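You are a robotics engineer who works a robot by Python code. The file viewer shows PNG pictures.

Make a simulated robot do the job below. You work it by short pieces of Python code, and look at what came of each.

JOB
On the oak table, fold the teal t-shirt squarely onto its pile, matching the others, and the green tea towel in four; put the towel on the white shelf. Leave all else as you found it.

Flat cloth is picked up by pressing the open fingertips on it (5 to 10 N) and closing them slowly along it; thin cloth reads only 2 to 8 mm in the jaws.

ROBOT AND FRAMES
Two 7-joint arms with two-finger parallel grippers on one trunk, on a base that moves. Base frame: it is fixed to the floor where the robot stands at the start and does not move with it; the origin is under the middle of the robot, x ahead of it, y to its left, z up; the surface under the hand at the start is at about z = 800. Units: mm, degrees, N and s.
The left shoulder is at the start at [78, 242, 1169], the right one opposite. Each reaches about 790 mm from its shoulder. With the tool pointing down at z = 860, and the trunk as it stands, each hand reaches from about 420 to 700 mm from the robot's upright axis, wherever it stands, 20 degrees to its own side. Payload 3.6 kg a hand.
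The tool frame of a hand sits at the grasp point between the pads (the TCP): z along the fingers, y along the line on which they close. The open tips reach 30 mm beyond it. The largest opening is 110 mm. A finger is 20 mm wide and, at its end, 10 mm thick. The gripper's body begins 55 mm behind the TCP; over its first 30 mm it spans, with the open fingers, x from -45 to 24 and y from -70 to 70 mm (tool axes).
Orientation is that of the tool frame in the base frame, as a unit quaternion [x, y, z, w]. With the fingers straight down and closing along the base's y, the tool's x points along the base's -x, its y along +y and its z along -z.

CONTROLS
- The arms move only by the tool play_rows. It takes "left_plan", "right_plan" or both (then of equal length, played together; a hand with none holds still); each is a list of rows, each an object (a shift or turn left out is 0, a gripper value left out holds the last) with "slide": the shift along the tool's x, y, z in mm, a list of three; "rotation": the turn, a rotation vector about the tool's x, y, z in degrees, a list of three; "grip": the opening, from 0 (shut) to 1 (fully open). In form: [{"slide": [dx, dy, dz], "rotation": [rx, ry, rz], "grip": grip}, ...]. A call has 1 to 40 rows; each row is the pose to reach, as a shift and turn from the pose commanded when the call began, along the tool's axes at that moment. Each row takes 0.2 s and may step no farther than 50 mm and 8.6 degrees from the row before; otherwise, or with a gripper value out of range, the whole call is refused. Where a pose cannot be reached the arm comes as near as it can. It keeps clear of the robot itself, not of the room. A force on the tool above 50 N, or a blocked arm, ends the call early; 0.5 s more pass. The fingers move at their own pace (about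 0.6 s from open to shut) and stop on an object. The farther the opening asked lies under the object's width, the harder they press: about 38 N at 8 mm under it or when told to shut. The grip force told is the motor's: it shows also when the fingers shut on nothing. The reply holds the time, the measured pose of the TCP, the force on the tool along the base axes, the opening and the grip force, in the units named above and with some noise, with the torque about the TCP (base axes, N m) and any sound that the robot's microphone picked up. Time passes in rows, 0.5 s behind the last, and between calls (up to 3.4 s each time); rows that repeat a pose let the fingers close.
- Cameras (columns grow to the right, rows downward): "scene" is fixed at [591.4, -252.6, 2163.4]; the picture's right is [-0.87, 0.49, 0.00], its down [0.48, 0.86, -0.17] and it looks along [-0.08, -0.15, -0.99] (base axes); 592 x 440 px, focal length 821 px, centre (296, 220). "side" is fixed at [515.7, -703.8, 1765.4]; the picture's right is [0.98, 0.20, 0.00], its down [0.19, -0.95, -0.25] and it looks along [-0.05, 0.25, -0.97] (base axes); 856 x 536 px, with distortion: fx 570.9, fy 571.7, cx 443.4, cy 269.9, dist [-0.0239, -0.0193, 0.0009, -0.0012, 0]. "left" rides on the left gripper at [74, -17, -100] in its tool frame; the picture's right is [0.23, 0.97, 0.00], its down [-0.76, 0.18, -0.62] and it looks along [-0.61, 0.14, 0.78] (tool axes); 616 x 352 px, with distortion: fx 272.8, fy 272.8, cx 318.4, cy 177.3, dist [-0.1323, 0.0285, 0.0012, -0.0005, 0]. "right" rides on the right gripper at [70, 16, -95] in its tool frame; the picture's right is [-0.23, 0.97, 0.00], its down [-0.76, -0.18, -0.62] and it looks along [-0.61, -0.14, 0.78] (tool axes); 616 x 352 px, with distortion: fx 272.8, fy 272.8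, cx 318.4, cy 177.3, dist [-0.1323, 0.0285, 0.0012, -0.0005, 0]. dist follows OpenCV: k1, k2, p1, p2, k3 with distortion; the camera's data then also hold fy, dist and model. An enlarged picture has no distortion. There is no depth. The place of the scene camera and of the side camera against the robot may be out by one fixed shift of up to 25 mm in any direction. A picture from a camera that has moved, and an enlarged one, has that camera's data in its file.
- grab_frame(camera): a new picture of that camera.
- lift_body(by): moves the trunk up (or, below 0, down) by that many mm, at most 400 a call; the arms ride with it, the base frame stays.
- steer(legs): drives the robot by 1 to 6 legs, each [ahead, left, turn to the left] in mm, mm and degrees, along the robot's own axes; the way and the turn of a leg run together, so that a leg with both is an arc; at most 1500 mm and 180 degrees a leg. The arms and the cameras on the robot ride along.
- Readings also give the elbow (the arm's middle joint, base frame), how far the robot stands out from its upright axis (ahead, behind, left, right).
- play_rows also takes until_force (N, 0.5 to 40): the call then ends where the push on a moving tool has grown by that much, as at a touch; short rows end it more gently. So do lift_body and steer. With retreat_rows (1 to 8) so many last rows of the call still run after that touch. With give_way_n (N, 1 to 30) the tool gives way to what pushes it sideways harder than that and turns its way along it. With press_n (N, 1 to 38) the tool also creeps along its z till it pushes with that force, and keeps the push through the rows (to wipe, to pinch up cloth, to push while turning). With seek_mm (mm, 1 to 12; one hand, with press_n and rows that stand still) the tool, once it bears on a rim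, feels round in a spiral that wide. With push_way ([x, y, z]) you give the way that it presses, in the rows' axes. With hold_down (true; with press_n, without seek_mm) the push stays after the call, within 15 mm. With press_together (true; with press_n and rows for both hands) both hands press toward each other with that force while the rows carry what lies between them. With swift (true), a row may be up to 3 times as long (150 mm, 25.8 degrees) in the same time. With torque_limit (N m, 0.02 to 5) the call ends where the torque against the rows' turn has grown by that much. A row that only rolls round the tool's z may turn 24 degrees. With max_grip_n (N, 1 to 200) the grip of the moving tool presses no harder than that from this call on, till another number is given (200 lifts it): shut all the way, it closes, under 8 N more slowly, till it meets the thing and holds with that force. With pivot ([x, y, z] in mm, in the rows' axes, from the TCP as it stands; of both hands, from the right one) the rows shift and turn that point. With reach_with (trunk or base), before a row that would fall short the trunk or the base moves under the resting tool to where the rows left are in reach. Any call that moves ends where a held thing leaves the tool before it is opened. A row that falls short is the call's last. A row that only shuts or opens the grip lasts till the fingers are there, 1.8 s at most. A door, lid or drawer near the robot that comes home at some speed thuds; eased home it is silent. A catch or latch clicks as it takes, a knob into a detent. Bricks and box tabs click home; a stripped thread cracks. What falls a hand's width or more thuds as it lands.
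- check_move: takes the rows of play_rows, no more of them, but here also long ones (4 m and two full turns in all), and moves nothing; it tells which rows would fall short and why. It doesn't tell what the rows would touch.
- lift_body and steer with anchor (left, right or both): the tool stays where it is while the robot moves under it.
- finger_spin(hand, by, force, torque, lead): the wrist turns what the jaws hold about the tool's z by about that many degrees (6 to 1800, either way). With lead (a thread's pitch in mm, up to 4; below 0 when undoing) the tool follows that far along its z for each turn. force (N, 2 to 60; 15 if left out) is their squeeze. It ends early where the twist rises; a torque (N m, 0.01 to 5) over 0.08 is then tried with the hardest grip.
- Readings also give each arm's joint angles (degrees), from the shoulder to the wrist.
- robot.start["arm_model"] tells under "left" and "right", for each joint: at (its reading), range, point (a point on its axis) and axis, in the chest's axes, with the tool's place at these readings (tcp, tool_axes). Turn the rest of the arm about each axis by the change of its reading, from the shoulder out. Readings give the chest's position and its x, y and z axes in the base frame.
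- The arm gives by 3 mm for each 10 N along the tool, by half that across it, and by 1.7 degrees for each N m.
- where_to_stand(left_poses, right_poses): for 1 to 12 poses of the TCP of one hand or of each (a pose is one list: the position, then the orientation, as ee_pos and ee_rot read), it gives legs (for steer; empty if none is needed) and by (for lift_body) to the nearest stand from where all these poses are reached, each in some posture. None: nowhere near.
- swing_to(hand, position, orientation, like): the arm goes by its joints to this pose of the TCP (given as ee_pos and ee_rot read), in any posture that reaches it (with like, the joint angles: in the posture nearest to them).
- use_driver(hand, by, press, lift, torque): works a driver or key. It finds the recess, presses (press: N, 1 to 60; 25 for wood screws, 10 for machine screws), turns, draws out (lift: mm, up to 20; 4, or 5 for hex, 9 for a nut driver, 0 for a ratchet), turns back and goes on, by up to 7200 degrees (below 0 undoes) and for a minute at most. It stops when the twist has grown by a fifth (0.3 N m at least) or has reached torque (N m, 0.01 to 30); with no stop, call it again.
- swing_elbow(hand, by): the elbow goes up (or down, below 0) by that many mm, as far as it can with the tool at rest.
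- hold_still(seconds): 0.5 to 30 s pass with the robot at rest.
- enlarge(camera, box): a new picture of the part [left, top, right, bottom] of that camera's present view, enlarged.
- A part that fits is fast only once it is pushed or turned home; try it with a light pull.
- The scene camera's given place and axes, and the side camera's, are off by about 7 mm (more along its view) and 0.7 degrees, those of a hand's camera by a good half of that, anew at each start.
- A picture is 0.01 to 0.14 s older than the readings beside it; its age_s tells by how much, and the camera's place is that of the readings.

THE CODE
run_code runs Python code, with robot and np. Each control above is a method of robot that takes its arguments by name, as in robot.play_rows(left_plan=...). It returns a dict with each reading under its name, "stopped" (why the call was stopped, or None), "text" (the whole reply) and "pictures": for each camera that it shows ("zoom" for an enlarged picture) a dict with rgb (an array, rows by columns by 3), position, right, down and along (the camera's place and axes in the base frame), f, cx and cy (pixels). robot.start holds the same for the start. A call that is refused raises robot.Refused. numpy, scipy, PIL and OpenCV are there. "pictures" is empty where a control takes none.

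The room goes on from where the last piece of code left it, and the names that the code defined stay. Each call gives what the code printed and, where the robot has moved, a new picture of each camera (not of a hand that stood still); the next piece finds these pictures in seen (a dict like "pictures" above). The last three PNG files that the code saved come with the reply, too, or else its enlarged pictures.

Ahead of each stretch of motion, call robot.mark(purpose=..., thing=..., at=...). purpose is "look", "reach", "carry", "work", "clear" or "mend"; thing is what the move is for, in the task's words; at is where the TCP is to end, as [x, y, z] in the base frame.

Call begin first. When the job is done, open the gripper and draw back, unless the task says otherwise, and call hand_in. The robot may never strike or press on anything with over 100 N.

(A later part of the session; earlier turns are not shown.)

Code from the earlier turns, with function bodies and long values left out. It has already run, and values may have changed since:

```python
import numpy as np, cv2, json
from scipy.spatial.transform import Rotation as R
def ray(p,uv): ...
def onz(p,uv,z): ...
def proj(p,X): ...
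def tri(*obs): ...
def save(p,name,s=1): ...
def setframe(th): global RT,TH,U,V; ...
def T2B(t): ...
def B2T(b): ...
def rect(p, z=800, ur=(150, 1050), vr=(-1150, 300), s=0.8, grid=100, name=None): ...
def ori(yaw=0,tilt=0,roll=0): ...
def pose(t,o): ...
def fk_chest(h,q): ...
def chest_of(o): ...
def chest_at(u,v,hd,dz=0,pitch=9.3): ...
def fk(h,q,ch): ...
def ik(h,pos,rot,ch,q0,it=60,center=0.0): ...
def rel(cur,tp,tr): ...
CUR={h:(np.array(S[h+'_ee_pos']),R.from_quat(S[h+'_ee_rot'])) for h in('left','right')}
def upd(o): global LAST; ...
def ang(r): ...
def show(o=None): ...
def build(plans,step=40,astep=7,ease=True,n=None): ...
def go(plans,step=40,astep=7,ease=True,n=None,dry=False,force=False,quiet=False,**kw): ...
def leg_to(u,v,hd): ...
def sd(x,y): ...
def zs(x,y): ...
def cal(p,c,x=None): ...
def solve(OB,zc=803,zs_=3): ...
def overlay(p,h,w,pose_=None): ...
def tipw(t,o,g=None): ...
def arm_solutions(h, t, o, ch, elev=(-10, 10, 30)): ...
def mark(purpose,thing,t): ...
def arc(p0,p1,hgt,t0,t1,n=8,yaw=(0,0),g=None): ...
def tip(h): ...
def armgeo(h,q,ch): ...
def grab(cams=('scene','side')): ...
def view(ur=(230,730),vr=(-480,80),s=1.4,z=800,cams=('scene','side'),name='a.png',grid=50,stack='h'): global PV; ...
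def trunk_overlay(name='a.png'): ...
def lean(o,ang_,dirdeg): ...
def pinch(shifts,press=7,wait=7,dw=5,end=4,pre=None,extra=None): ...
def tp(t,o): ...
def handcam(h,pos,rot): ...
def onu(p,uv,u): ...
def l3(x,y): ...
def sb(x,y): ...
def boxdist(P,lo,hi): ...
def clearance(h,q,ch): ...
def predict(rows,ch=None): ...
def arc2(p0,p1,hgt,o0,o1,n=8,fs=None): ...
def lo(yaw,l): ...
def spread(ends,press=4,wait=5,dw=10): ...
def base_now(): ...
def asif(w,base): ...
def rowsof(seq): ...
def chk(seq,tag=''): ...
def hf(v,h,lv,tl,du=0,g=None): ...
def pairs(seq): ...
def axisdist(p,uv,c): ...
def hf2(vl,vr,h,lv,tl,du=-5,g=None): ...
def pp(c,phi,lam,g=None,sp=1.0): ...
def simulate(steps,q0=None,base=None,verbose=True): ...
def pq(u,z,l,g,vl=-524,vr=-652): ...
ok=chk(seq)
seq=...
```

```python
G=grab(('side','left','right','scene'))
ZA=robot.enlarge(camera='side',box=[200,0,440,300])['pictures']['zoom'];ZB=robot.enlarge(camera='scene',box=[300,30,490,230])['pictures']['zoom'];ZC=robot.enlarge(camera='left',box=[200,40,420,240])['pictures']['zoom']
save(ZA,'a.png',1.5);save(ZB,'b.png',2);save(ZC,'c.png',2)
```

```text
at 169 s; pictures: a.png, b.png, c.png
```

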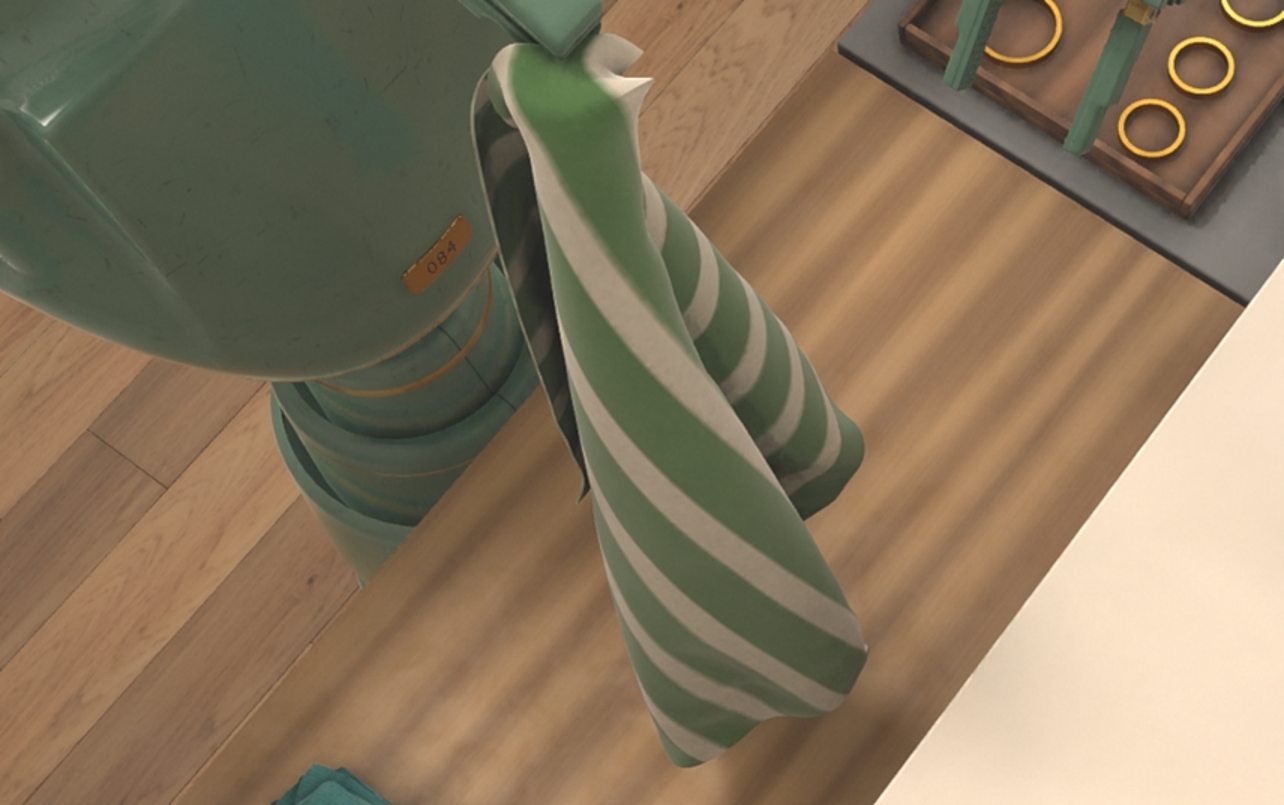

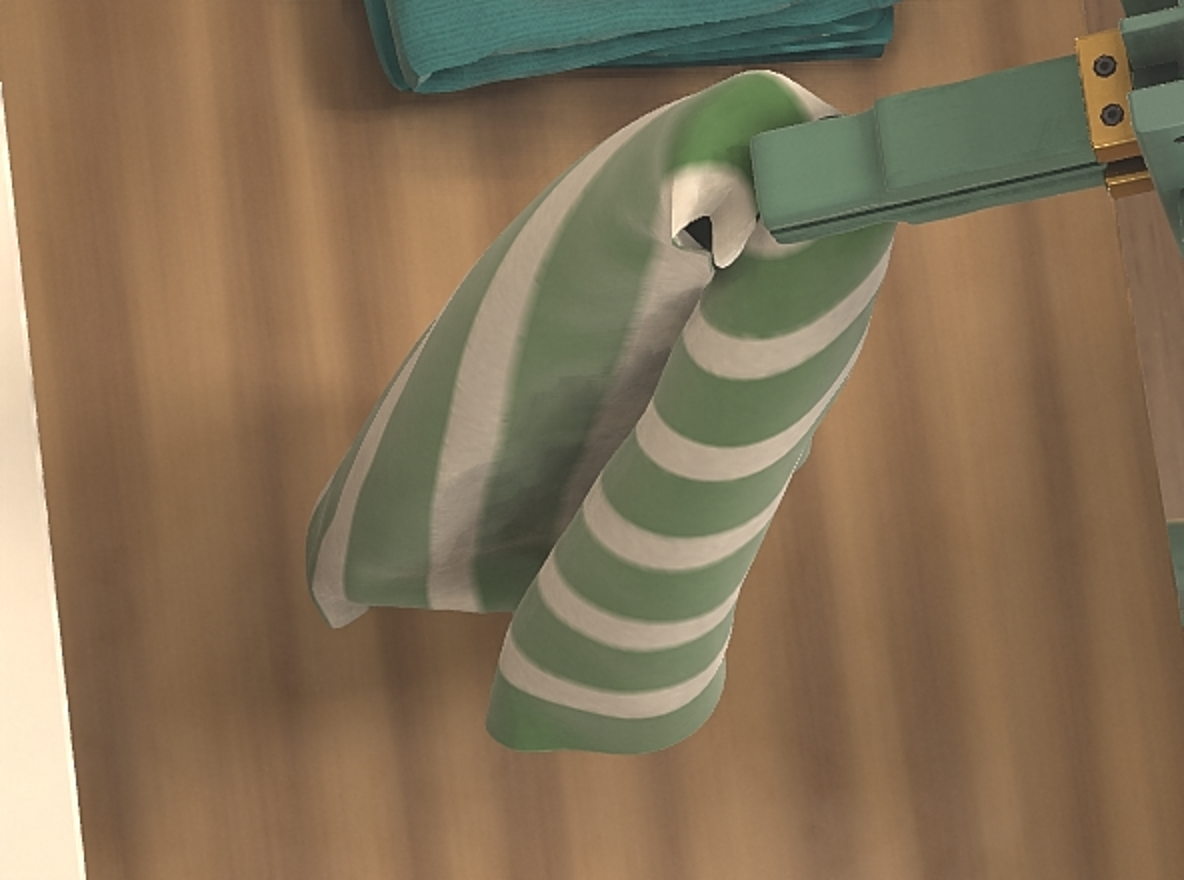

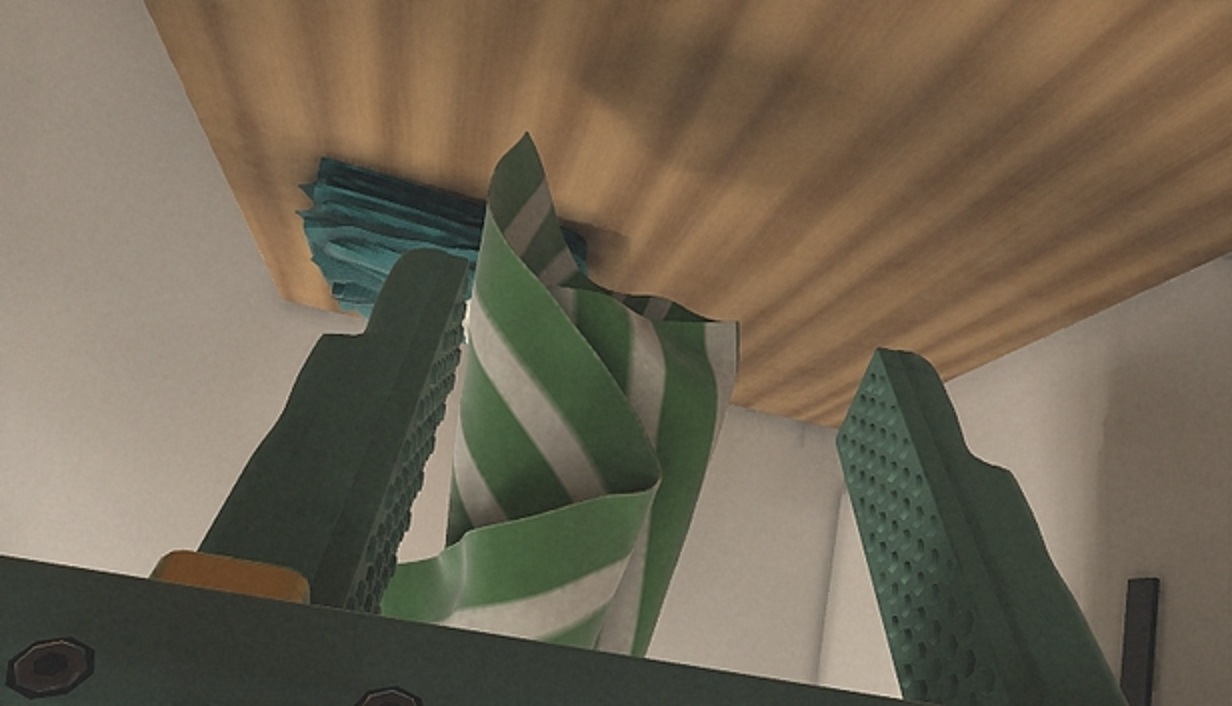

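```python
A=cal(ZA,'side');B=cal(ZB,'scene');Cc=cal(ZC,'left')
def T3(n,*ob):
    X_,e=tri(*ob);x=B2T(X_);print(n,x,e,'dist from A',round(float(np.linalg.norm(x-tip('right')))));return x
T3('B?',(A,(583/1.5,500/1.5)),(B,(805/2,455/2)))
T3('far white',(A,(866/1.5,652/1.5)),(B,(335/2,628/2)),(Cc,(738/2,322/2)))
T3('cone2 fold',(B,(490/2,735/2)),(Cc,(660/2,482/2)),(A,(855/1.5,470/1.5)))
def along(p,uv,key,vals):
    d=B2T(ray(p,uv)[0]);o_=B2T(p['position']);return [(o_+d*(v-o_[key])/d[key]).round() for v in vals]
print('B ray',along(A,(583/1.5,500/1.5),2,(1100,1060,1020,980)))
print('C ray',along(Cc,(527/2,133/2),1,(-230,-260,-290)))
print('D ray',along(Cc,(565/2,290/2),1,(-230,-260,-290)))
G=grab(('side','left','right','scene'));save(G['left'],'a.png',2);save(G['right'],'b.png',2)
```

```text
B? [ 407.2 -291.7  982.7] [3.0, 3.0] dist from A 408
far white [ 572.3 -259.5  942.4] [4.2, 4.0, 3.1] dist from A 445
cone2 fold [ 532.6 -200.7 1037.7] [5.6, 3.2, 5.1] dist from A 349
B ray [array([ 460., -314., 1100.]), array([ 441., -307., 1060.]), array([ 422., -300., 1020.]), array([ 403., -292.,  980.])]
C ray [array([ 455., -230.,  896.]), array([ 455., -260.,  879.]), array([ 455., -290.,  862.])]
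D ray [array([ 483., -230.,  962.]), array([ 486., -260.,  950.]), array([ 488., -290.,  938.])]
at 169 s; pictures: a.png, b.png
```

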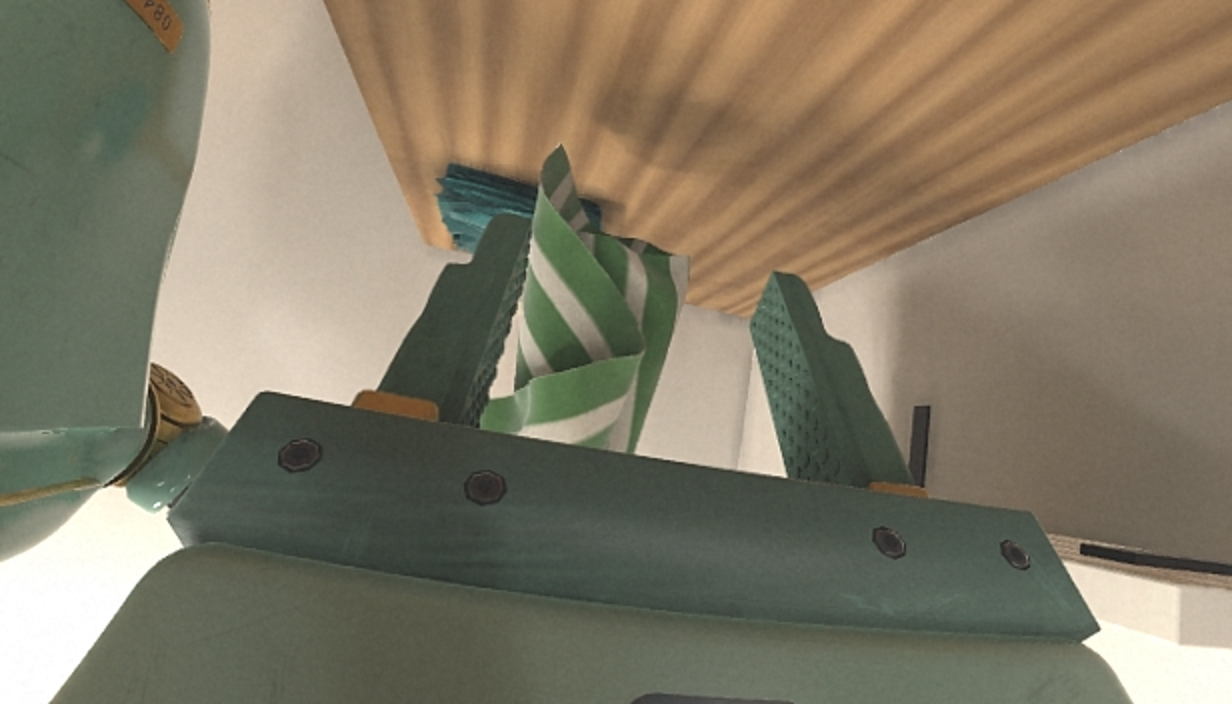

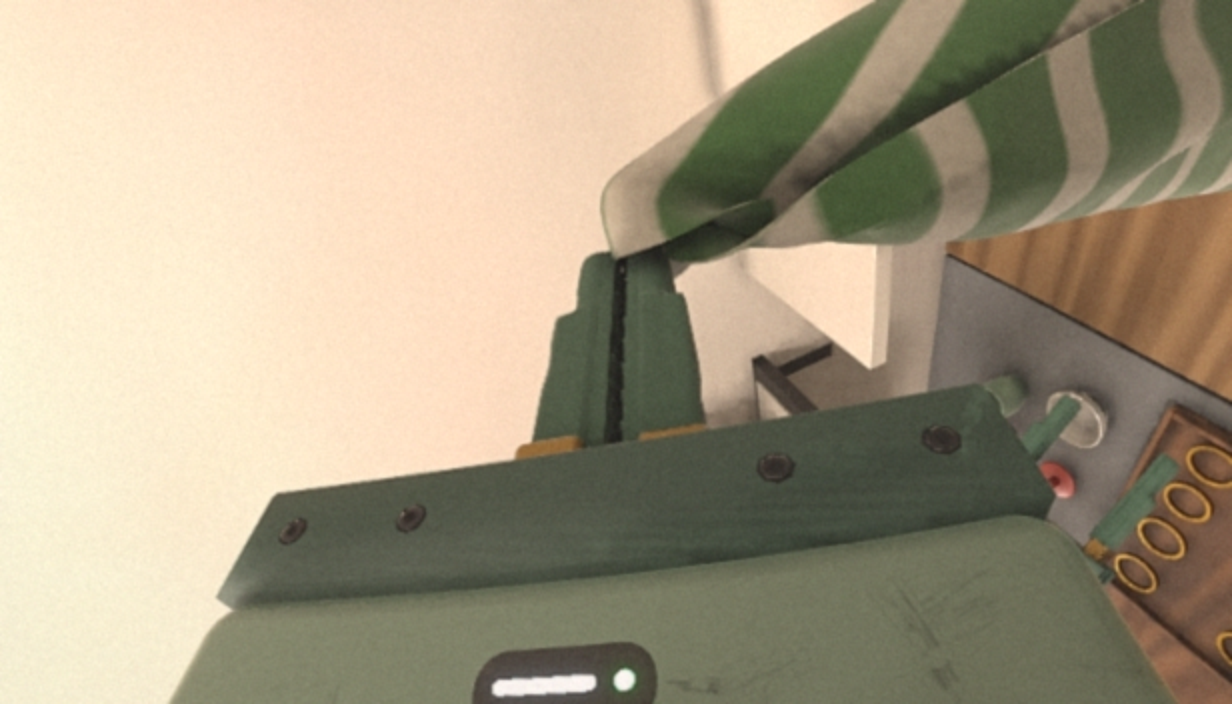

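```python
def ro(yaw,l): return lean(ori(yaw),l,180)
seq=[(([470,5,1075],ori(-80,52),0.55),tipw([485,-262,1375],ro(150,60))),
     (([455,-25,1065],ori(-72,64),0.5),tipw([478,-268,1370],ro(210,54))),
     (([440,-55,1055],ori(-65,76),0.45),tipw([470,-272,1368],ro(262,50)))]
simulate([('move',seq)]);ok=chk(seq)
```

```text
move left {'shelf': 118, 'table': 181, 'wall': 368} err 0.1 tcp [ 440.  -55. 1055.] elb [ 178.  335. 1085.] [47, 71, -47, 133, 105, -24, -20]
  move right {'shelf': 321, 'table': 343, 'wall': 296} err 0.3 tcp [ 447. -272. 1387.] elb [ 330. -507. 1343.] [131, 17, -57, 98, 149, -164, -116]
 every row is in reach
at 169 s; pictures: scene, side
```

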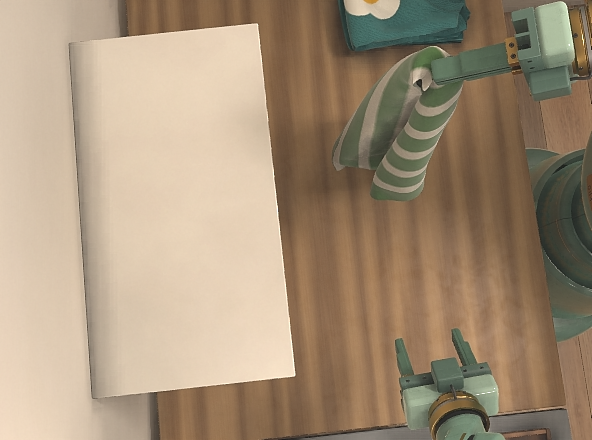

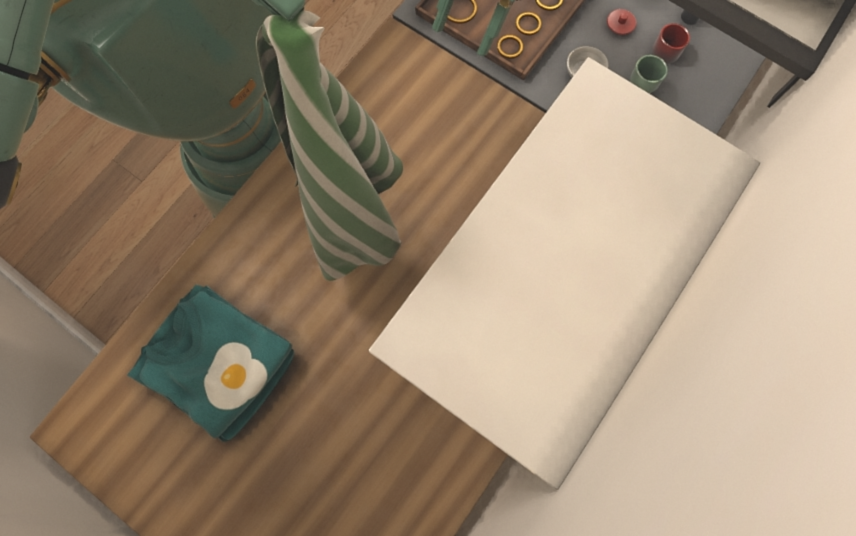

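```python
seq=[(([470,5,1070],ori(-82,50),0.55),tipw([485,-262,1370],ro(150,62))),
     (([460,-20,1055],ori(-77,60),0.5),tipw([478,-268,1360],ro(210,58))),
     (([450,-45,1040],ori(-72,70),0.45),tipw([470,-272,1352],ro(262,55)))]
simulate([('move',seq)])
mark('work','green tea towel',[445,-272,1369])
go(pairs(seq),astep=8)
```

```text
move left {'shelf': 122, 'table': 179, 'wall': 372} err 0 tcp [ 450.  -45. 1040.] elb [ 191.  328. 1076.] [49, 68, -45, 126, 122, -40, -29]
  move right {'shelf': 316, 'table': 343, 'wall': 296} err 0.2 tcp [ 445. -272. 1369.] elb [ 339. -514. 1327.] [128, 18, -56, 106, 144, -164, -113]
stopped: None | t 174.5 | base [   5.8 -193.7] -0.6 chest [  64.7 -195.7 1171. ]
  left [ 449.8  -44.6 1040.1] [-71.8  70.2  -0.2] w 49.9 gf 0.0 F [-0.5 -0.1 -0.2] elb [ 188.9  328.1 1079.1] q [48.0, 69.0, -45.0, 126.0, 123.0, -39.0, -31.0]
  right [ 444.8 -271.5 1369.1] [-94.7  -6.3  54.7] w 1.8 gf 37.9 F [ 0.5 -0.8  0. ] elb [ 309.9 -534.  1359. ] q [137.0, 22.0, -67.0, 106.0, 132.0, -140.0, -130.0]
   {"left joints allow a turn about the tool's z of": [160.0, -240.0], "right joints allow a turn about the tool's z of": [330.0, -60.0]}
at 175 s; pictures: scene, right, left, side
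```

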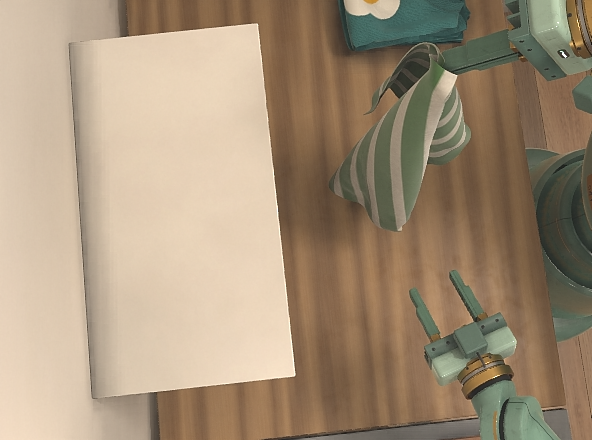

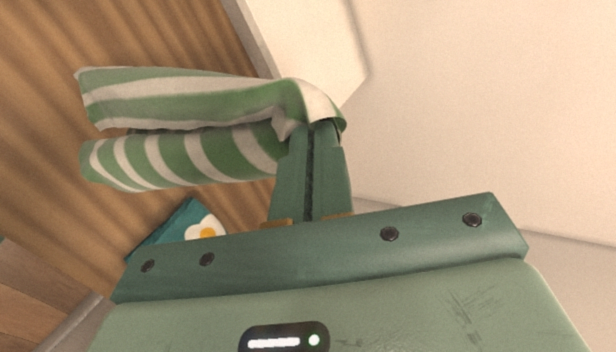

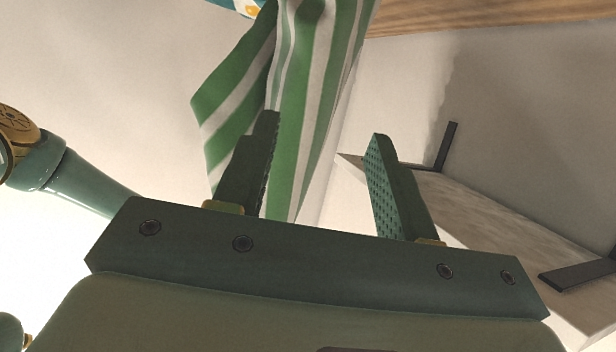

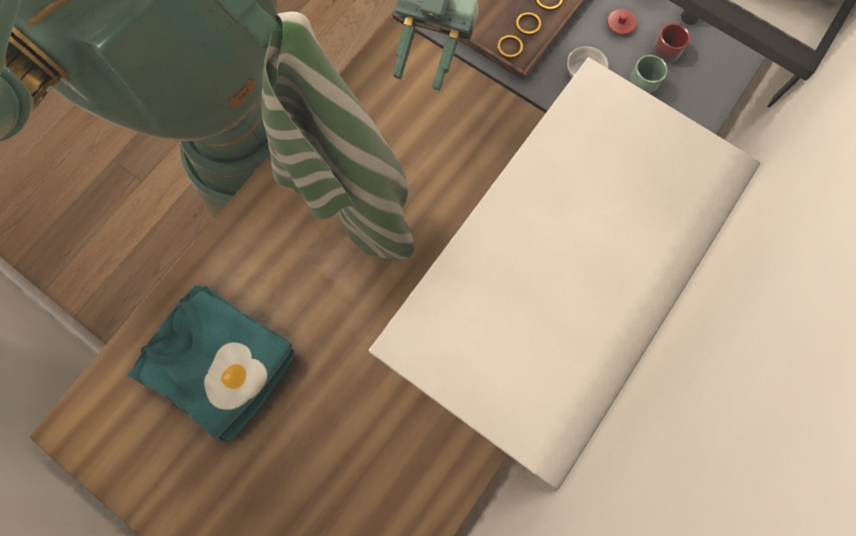

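```python
G=grab(('side','left','right','scene'))
ZA=robot.enlarge(camera='side',box=[200,0,440,300])['pictures']['zoom'];ZB=robot.enlarge(camera='scene',box=[300,20,510,230])['pictures']['zoom'];ZC=robot.enlarge(camera='left',box=[140,0,500,240])['pictures']['zoom']
save(ZA,'a.png',1.5);save(ZB,'b.png',2);save(ZC,'c.png',2)
```

```text
at 177 s; pictures: a.png, b.png, c.png
```

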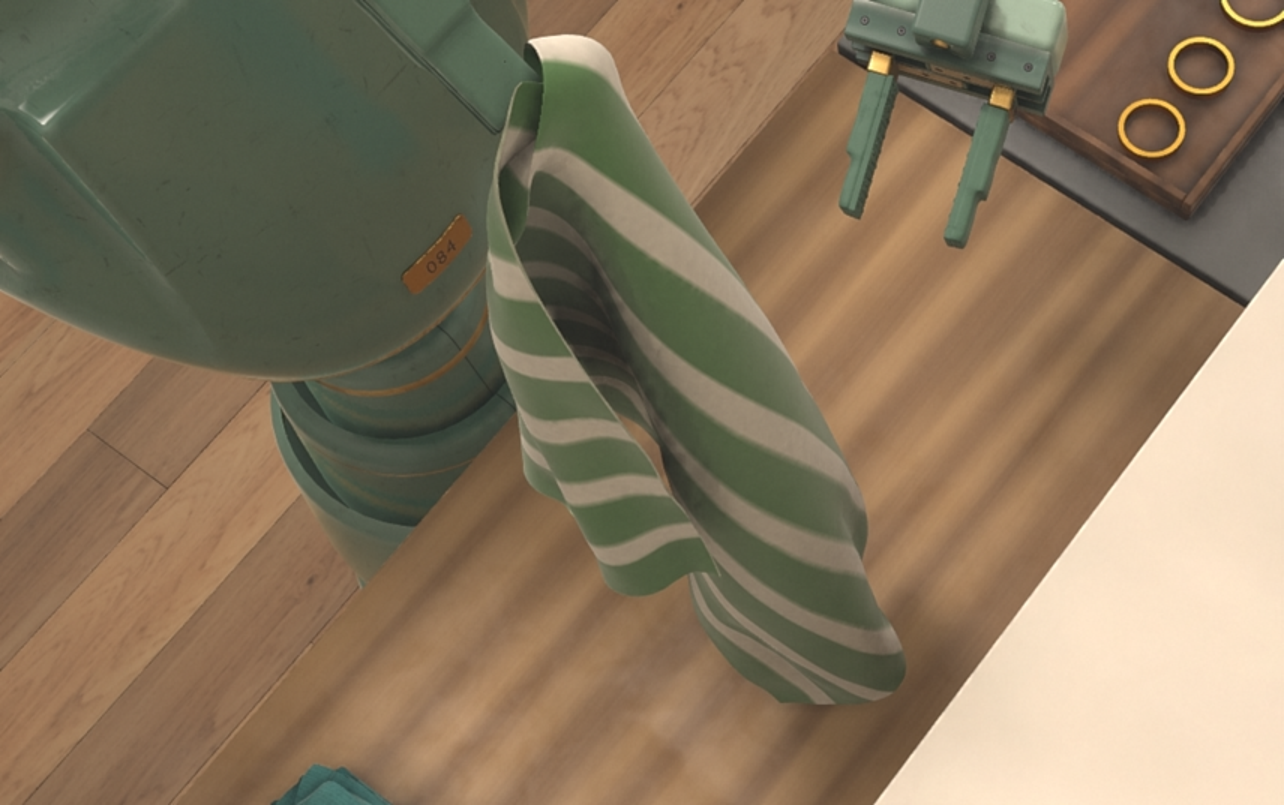

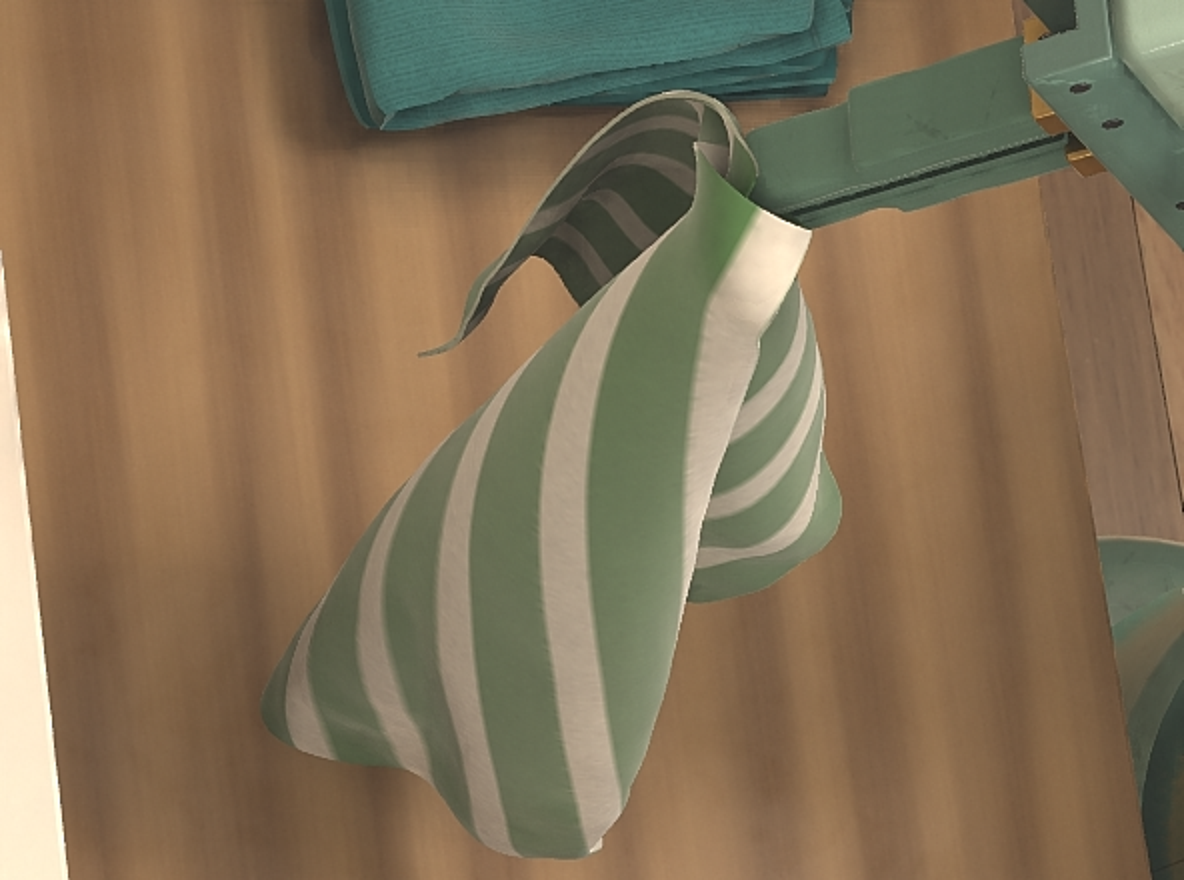

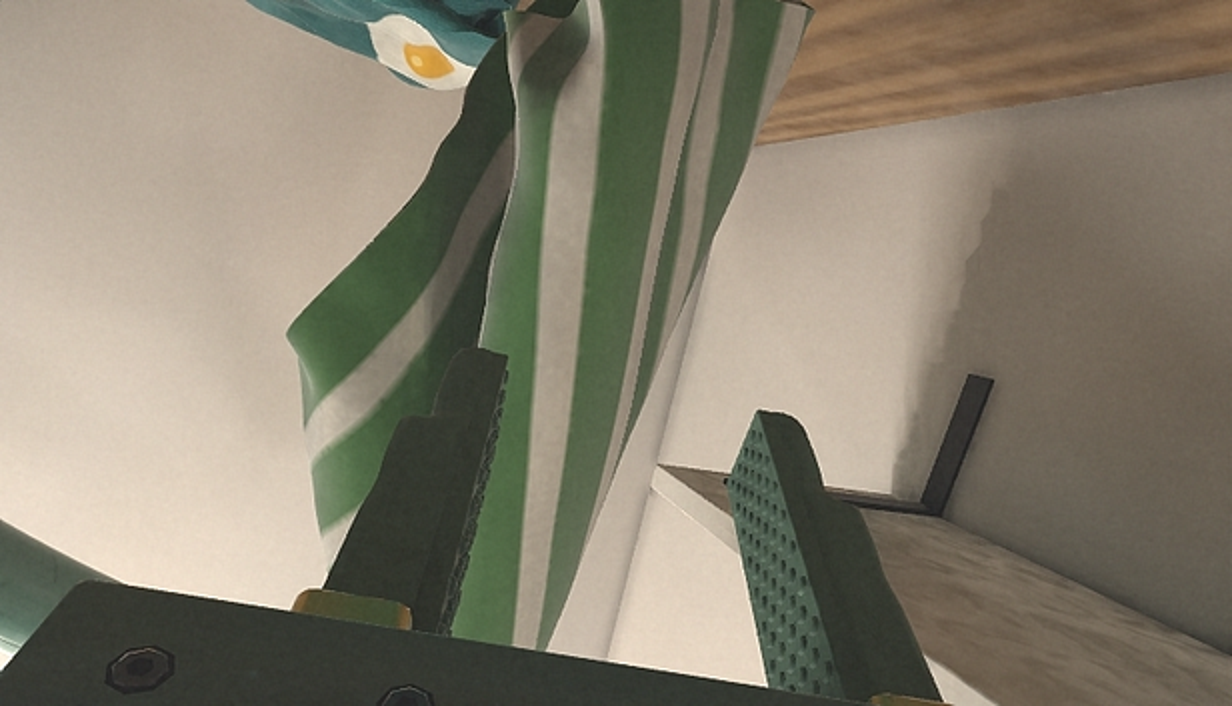

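```python
A=cal(ZA,'side');B=cal(ZB,'scene');Cc=cal(ZC,'left')
zr=robot.enlarge(camera='right',box=[50,40,370,220])['pictures']['zoom'];save(zr,'a.png',2);Dd=cal(zr,'right')
xb=T3('B',(A,(720/1.5,577/1.5)),(B,(420/2,354/2)))
T3('B edge white',(A,(697/1.5,530/1.5)),(B,(465/2,325/2)))
T3('B-C edge',(A,(640/1.5,595/1.5)),(B,(535/2,256/2)))
xd=T3('D',(B,(598/2,850/2)),(Cc,(505/2,12/2)))
T3('far',(B,(265/2,720/2)),(Cc,(812/2,8/2)),(A,(903/1.5,675/1.5)))
T3('cone2',(B,(840/2,510/2)),(Cc,(287/2,333/2)))
print(tip('right'))
```

```text
B [ 537.4 -307.8 1105.8] [1.3, 1.3] dist from A 258
B edge white [ 527.5 -303.9 1142.4] [2.1, 2.1] dist from A 220
B-C edge [ 501.  -337.3 1092.6] [8.1, 8.1] dist from A 269
D [ 459.9 -173.1  936.7] [14.6, 14.6] dist from A 427
far [ 585.9 -244.2  876.8] [3.4, 1.7, 2.9] dist from A 490
cone2 [ 396.6 -258.  1048.7] [0.1, 0.1] dist from A 312
[ 469.3 -271.6 1351.9]
at 179 s; pictures: a.png
```

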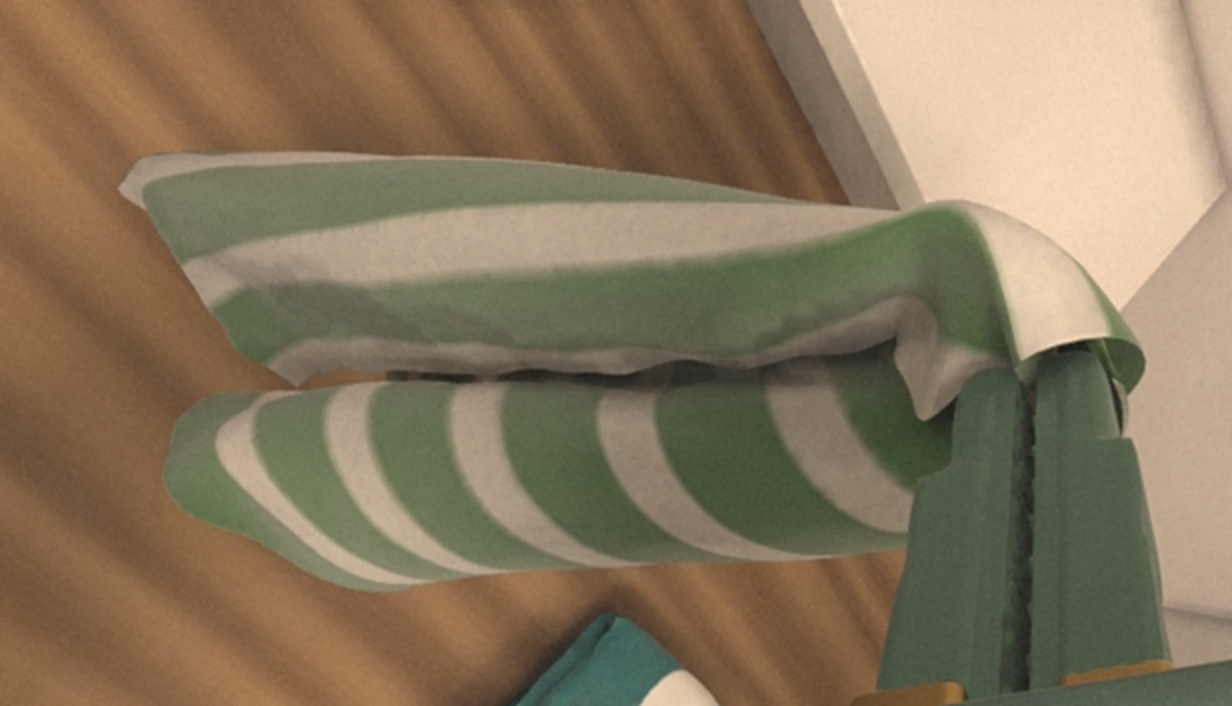

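```python
r0=CUR['right'][1]
def rz(a): return R.from_euler('z',a,degrees=True)
lw=([450,-45,1040],ori(-72,70),0.45)
for psi in(60,80,100):
  for tp_ in([470,-272,1352],[450,-230,1340]):
    seq=[(lw,tipw(np.array([470,-272,1352])*(1-f)+f*np.array(tp_),rz(psi*f)*r0)) for f in(0.5,1)]
    print(psi,tp_);q=simulate([('move',seq)],verbose=False);print('   ',np.round(q['right']).tolist());chk(seq,'   ')
```

```text
60 [470, -272, 1352]
    [99.0, 9.0, -11.0, 101.0, 150.0, -164.0, -172.0]
    every row is in reach
60 [450, -230, 1340]
    [98.0, 5.0, -14.0, 105.0, 143.0, -159.0, -172.0]
    every row is in reach
80 [470, -272, 1352]
    [98.0, 8.0, -7.0, 97.0, 163.0, -164.0, -172.0]
    right hand would fall short: row 2 (row 2: joint 6, 7 at its end (1 is at the shoulder); short by 10.0 mm and 21.0 degrees; another posture of the arm reaches the last pose; with reach_with the robot looks for a place from which the rows are in reach)
80 [450, -230, 1340]
    [96.0, 2.0, -8.0, 100.0, 159.0, -164.0, -172.0]
    right hand would fall short: row 2 (row 2: joint 6, 7 at its end (1 is at the shoulder); short by 6.0 mm and 16.0 degrees; another posture of the arm reaches the last pose; with reach_with the robot looks for a place from which the rows are in reach)
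100 [470, -272, 1352]
    [94.0, 1.0, -0.0, 96.0, 164.0, -164.0, -172.0]
    right hand would fall short: row 2 (row 2: joint 6, 7 at its end (1 is at the shoulder); short by 18.0 mm and 41.0 degrees; another posture of the arm reaches the last pose; with reach_with the robot looks for a place from which the rows are in reach)
100 [450, -230, 1340]
    [94.0, -2.0, -3.0, 98.0, 164.0, -164.0, -172.0]
    right hand would fall short: row 2 (row 2: joint 6, 7 at its end (1 is at the shoulder); short by 15.0 mm and 37.0 degrees; another posture of the arm reaches the last pose; with reach_with the robot looks for a place from which the rows are in reach)
at 179 s; pictures: scene, side
```

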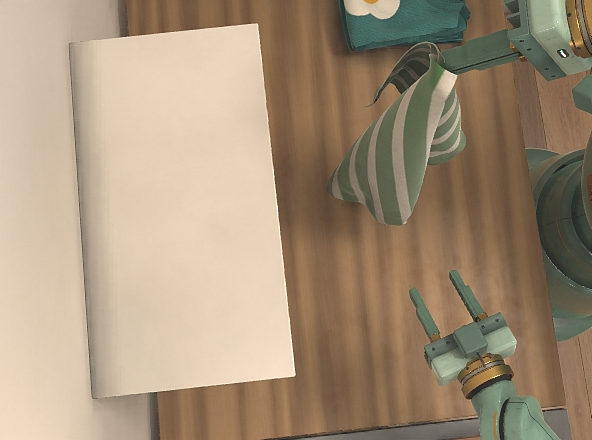

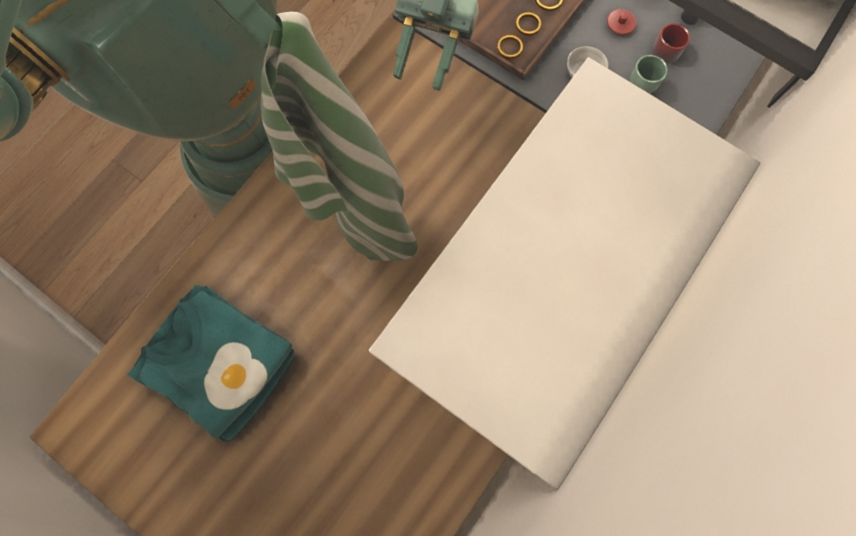

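```python
seq=[(([490,-45,1060],ori(-79,73),0.42),tipw([468,-268,1352],rz(28)*r0)),(([530,-55,1085],ori(-86,76),0.4),tipw([465,-262,1350],rz(56)*r0))]
simulate([('move',seq)])
mark('reach','green tea towel',[530,-55,1085])
go(pairs(seq),astep=5,step=20)
```

```text
move left {'shelf': 62, 'table': 186, 'wall': 312} err 0 tcp [ 530.  -55. 1085.] elb [ 276.  268. 1053.] [62, 49, -44, 97, 148, -69, -40]
  move right {'shelf': 229, 'table': 326, 'wall': 259} err 0.3 tcp [ 451. -282. 1367.] elb [ 389. -482. 1197.] [99, 9, -13, 103, 145, -160, -172]
stopped: None | t 181.6 | base [   5.8 -193.7] -0.6 chest [  65.5 -195.7 1169.8]
  left [ 530.3  -54.9 1085.6] [-85.6  76.   -0.3] w 43.9 gf 0.1 F [-0.3 -0.1 -0.1] elb [ 275.7  268.5 1051.9] q [62.0, 50.0, -43.0, 98.0, 148.0, -70.0, -39.0]
  right [ 452.1 -282.4 1367. ] [-38.7  -6.4  54.8] w 1.8 gf 38.0 F [-0.1 -0.6 -0.2] elb [ 390.1 -487.5 1197.9] q [100.0, 10.0, -14.0, 103.0, 143.0, -157.0, -174.0]
   {"left joints allow a turn about the tool's z of": [190.0, -230.0], "right joints allow a turn about the tool's z of": [360.0, 0.0]}
at 182 s; pictures: scene, right, left, side
```

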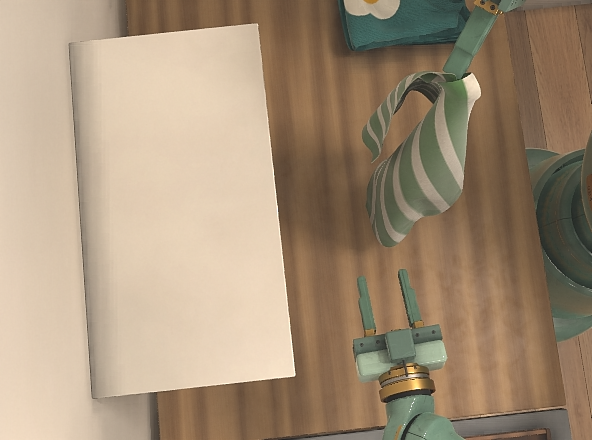

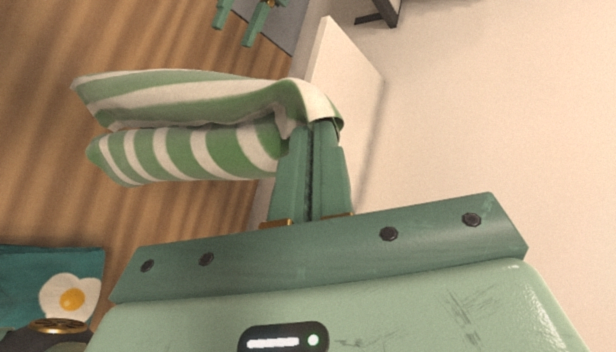

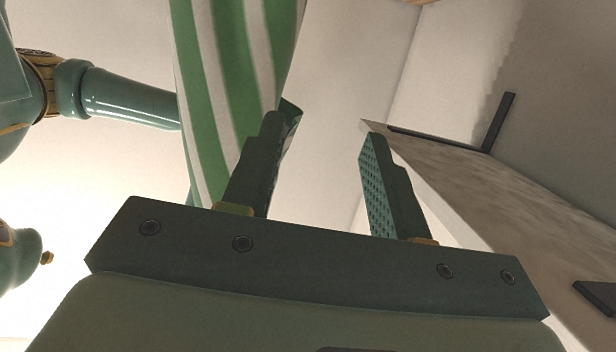

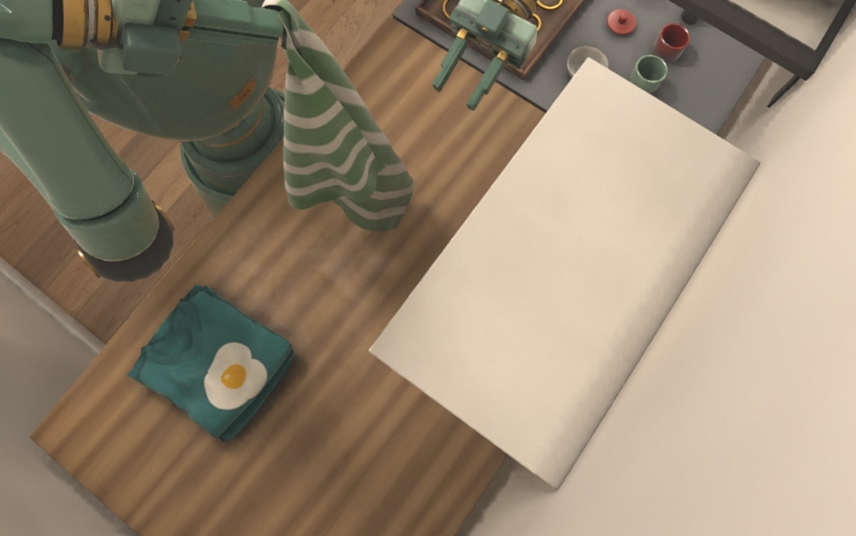

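```python
def towel_views():
    global G,ZA,ZB,ZC,A,B,Cc
    G=grab(('side','left','right','scene'))
    ZA=robot.enlarge(camera='side',box=[220,0,480,300])['pictures']['zoom'];ZB=robot.enlarge(camera='scene',box=[280,20,510,240])['pictures']['zoom'];ZC=robot.enlarge(camera='left',box=[140,0,500,240])['pictures']['zoom']
    save(ZA,'a.png',1.5);save(ZB,'b.png',2);save(ZC,'c.png',2);A=cal(ZA,'side');B=cal(ZB,'scene');Cc=cal(ZC,'left')
towel_views()
```

```text
at 183 s; pictures: a.png, b.png, c.png
```

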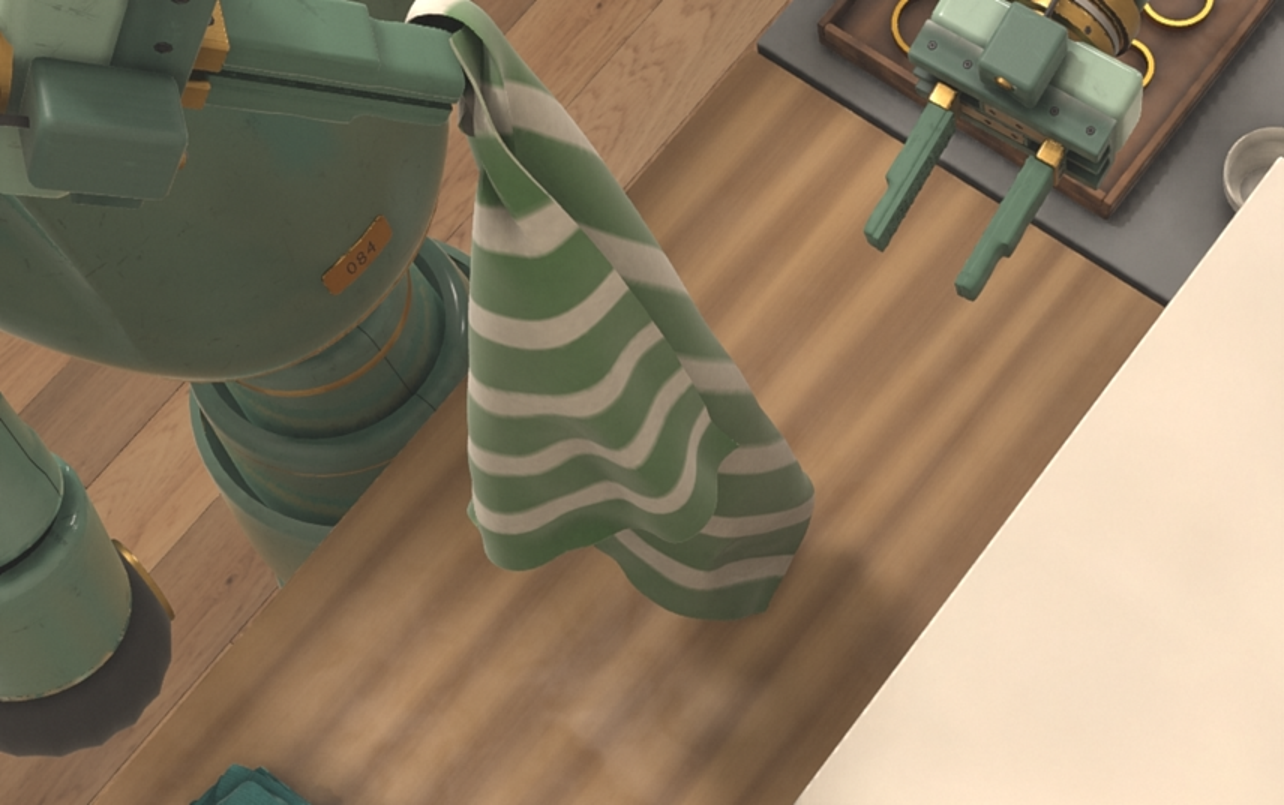

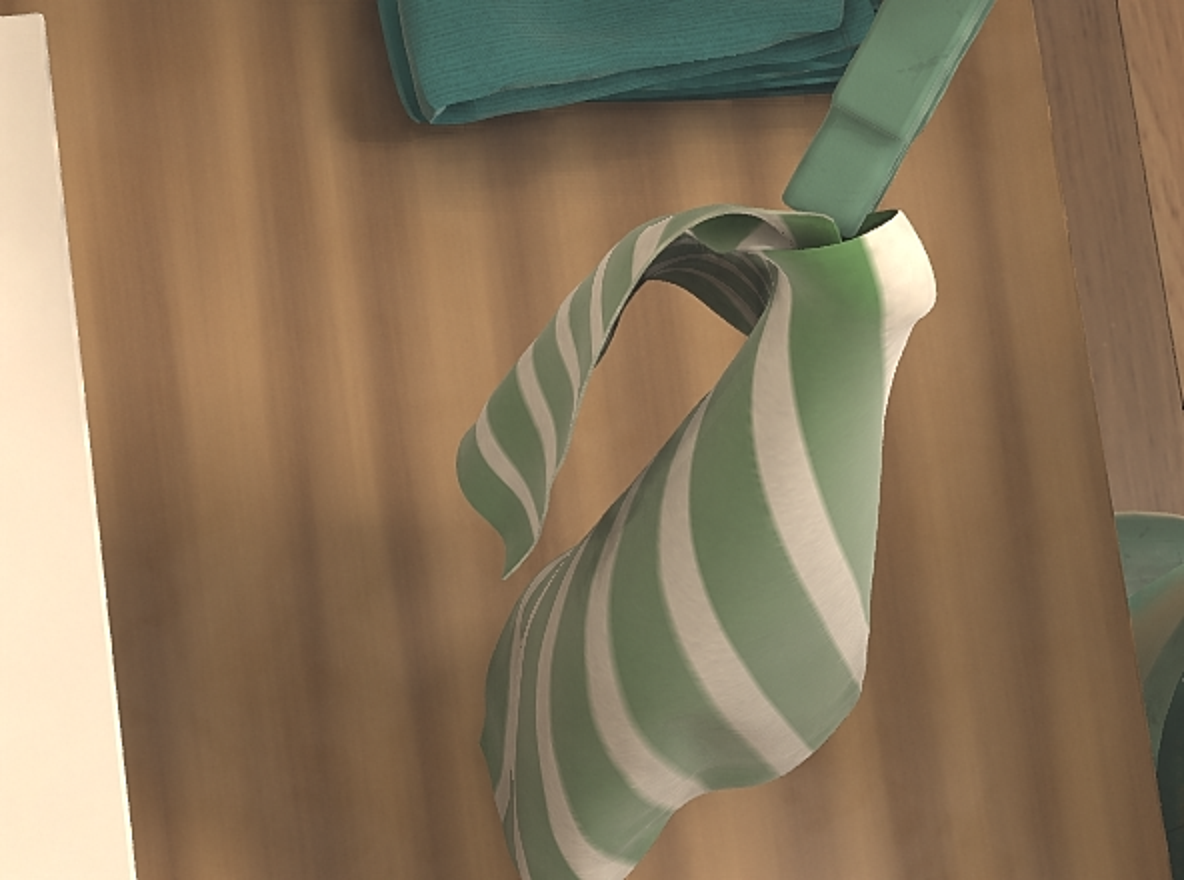

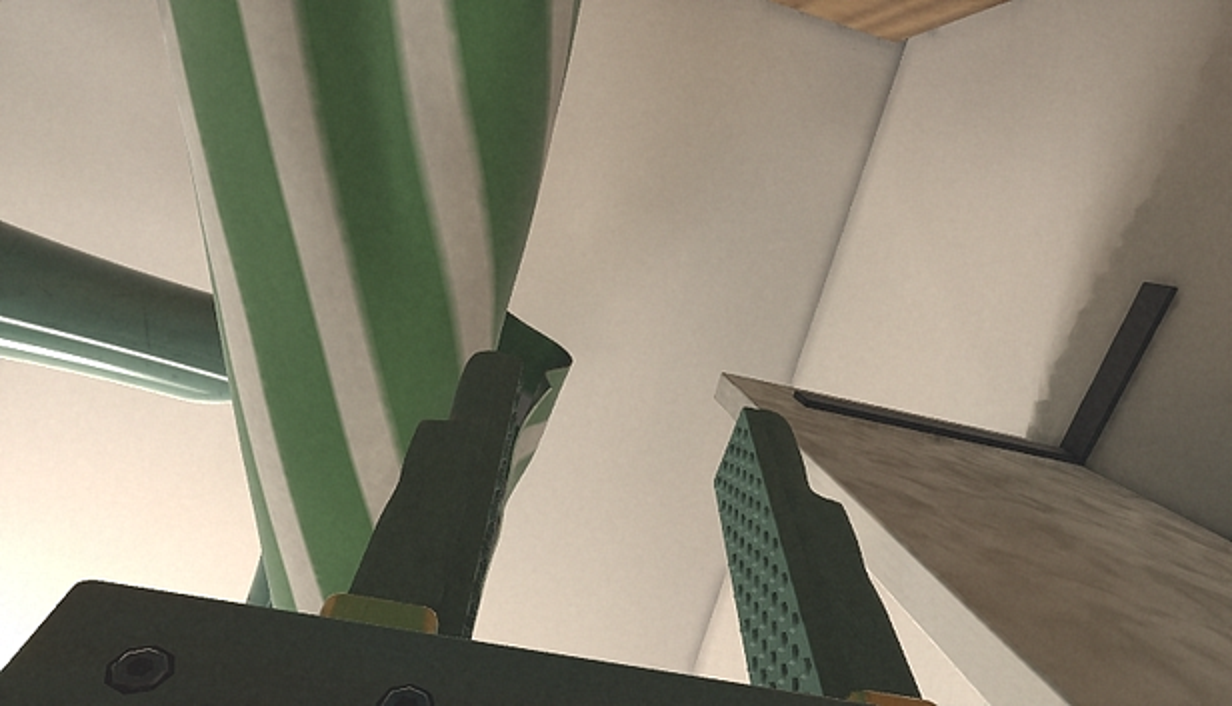

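```python
xb=T3('B',(A,(737/1.5,445/1.5)),(B,(505/2,578/2)),(Cc,(546/2,372/2)))
xb2=T3('B scene+left',(B,(505/2,578/2)),(Cc,(546/2,372/2)))
xe=T3('edge at white 7',(A,(706/1.5,412/1.5)),(B,(540/2,530/2)))
xe2=T3('edge at white 6',(A,(684/1.5,374/1.5)),(B,(553/2,465/2)))
xbb=T3('bottom bulge',(A,(700/1.5,532/1.5)),(B,(457/2,465/2)),(Cc,(572/2,358/2)))
xw=T3('white7 bulge',(A,(670/1.5,503/1.5)),(B,(482/2,425/2)))
```

```text
B [ 531.8 -226.5 1102.7] [1.6, 1.4, 3.0] dist from A 258
B scene+left [ 531.  -226.3 1103.2] [2.2, 2.2] dist from A 258
edge at white 7 [ 524.3 -232.9 1136.9] [0.2, 0.2] dist from A 223
edge at white 6 [ 525.  -240.5 1186.3] [0.8, 0.8] dist from A 175
bottom bulge [ 544.4 -269.  1102.6] [3.6, 2.8, 2.6] dist from A 259
white7 bulge [ 535.7 -273.8 1124.1] [1.6, 1.6] dist from A 237
at 183 s; pictures: none, as the robot has not moved
```

```python
mark('reach','green tea towel',[534,-222,1120])
go({'left':[tipw([536,-140,1118],ori(-90,79),0.3),tipw([535,-196,1124],ori(-90,80),0.27)]},step=25)
```

```text
stopped: None | t 184.7 | base [   5.7 -193.6] -0.6 chest [  65.8 -195.9 1169.8]
  left [ 535.1 -167.5 1128.4] [-89.9  79.9  -0.2] w 30.1 gf 0.0 F [-0.1 -0.  -0.5] elb [ 336.1  198.8 1051.9] q [70.0, 34.0, -48.0, 95.0, 138.0, -63.0, -32.0]
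  right [ 452.1 -282.6 1367. ] [-38.8  -6.3  54.9] w 1.8 gf 37.8 F [-0.3 -0.6 -0.3] elb [ 390.  -487.6 1199.2] q [100.0, 10.0, -14.0, 103.0, 143.0, -157.0, -174.0]
   {"left joints allow a turn about the tool's z of": [190.0, -230.0]}
at 185 s; pictures: scene, left, side
```

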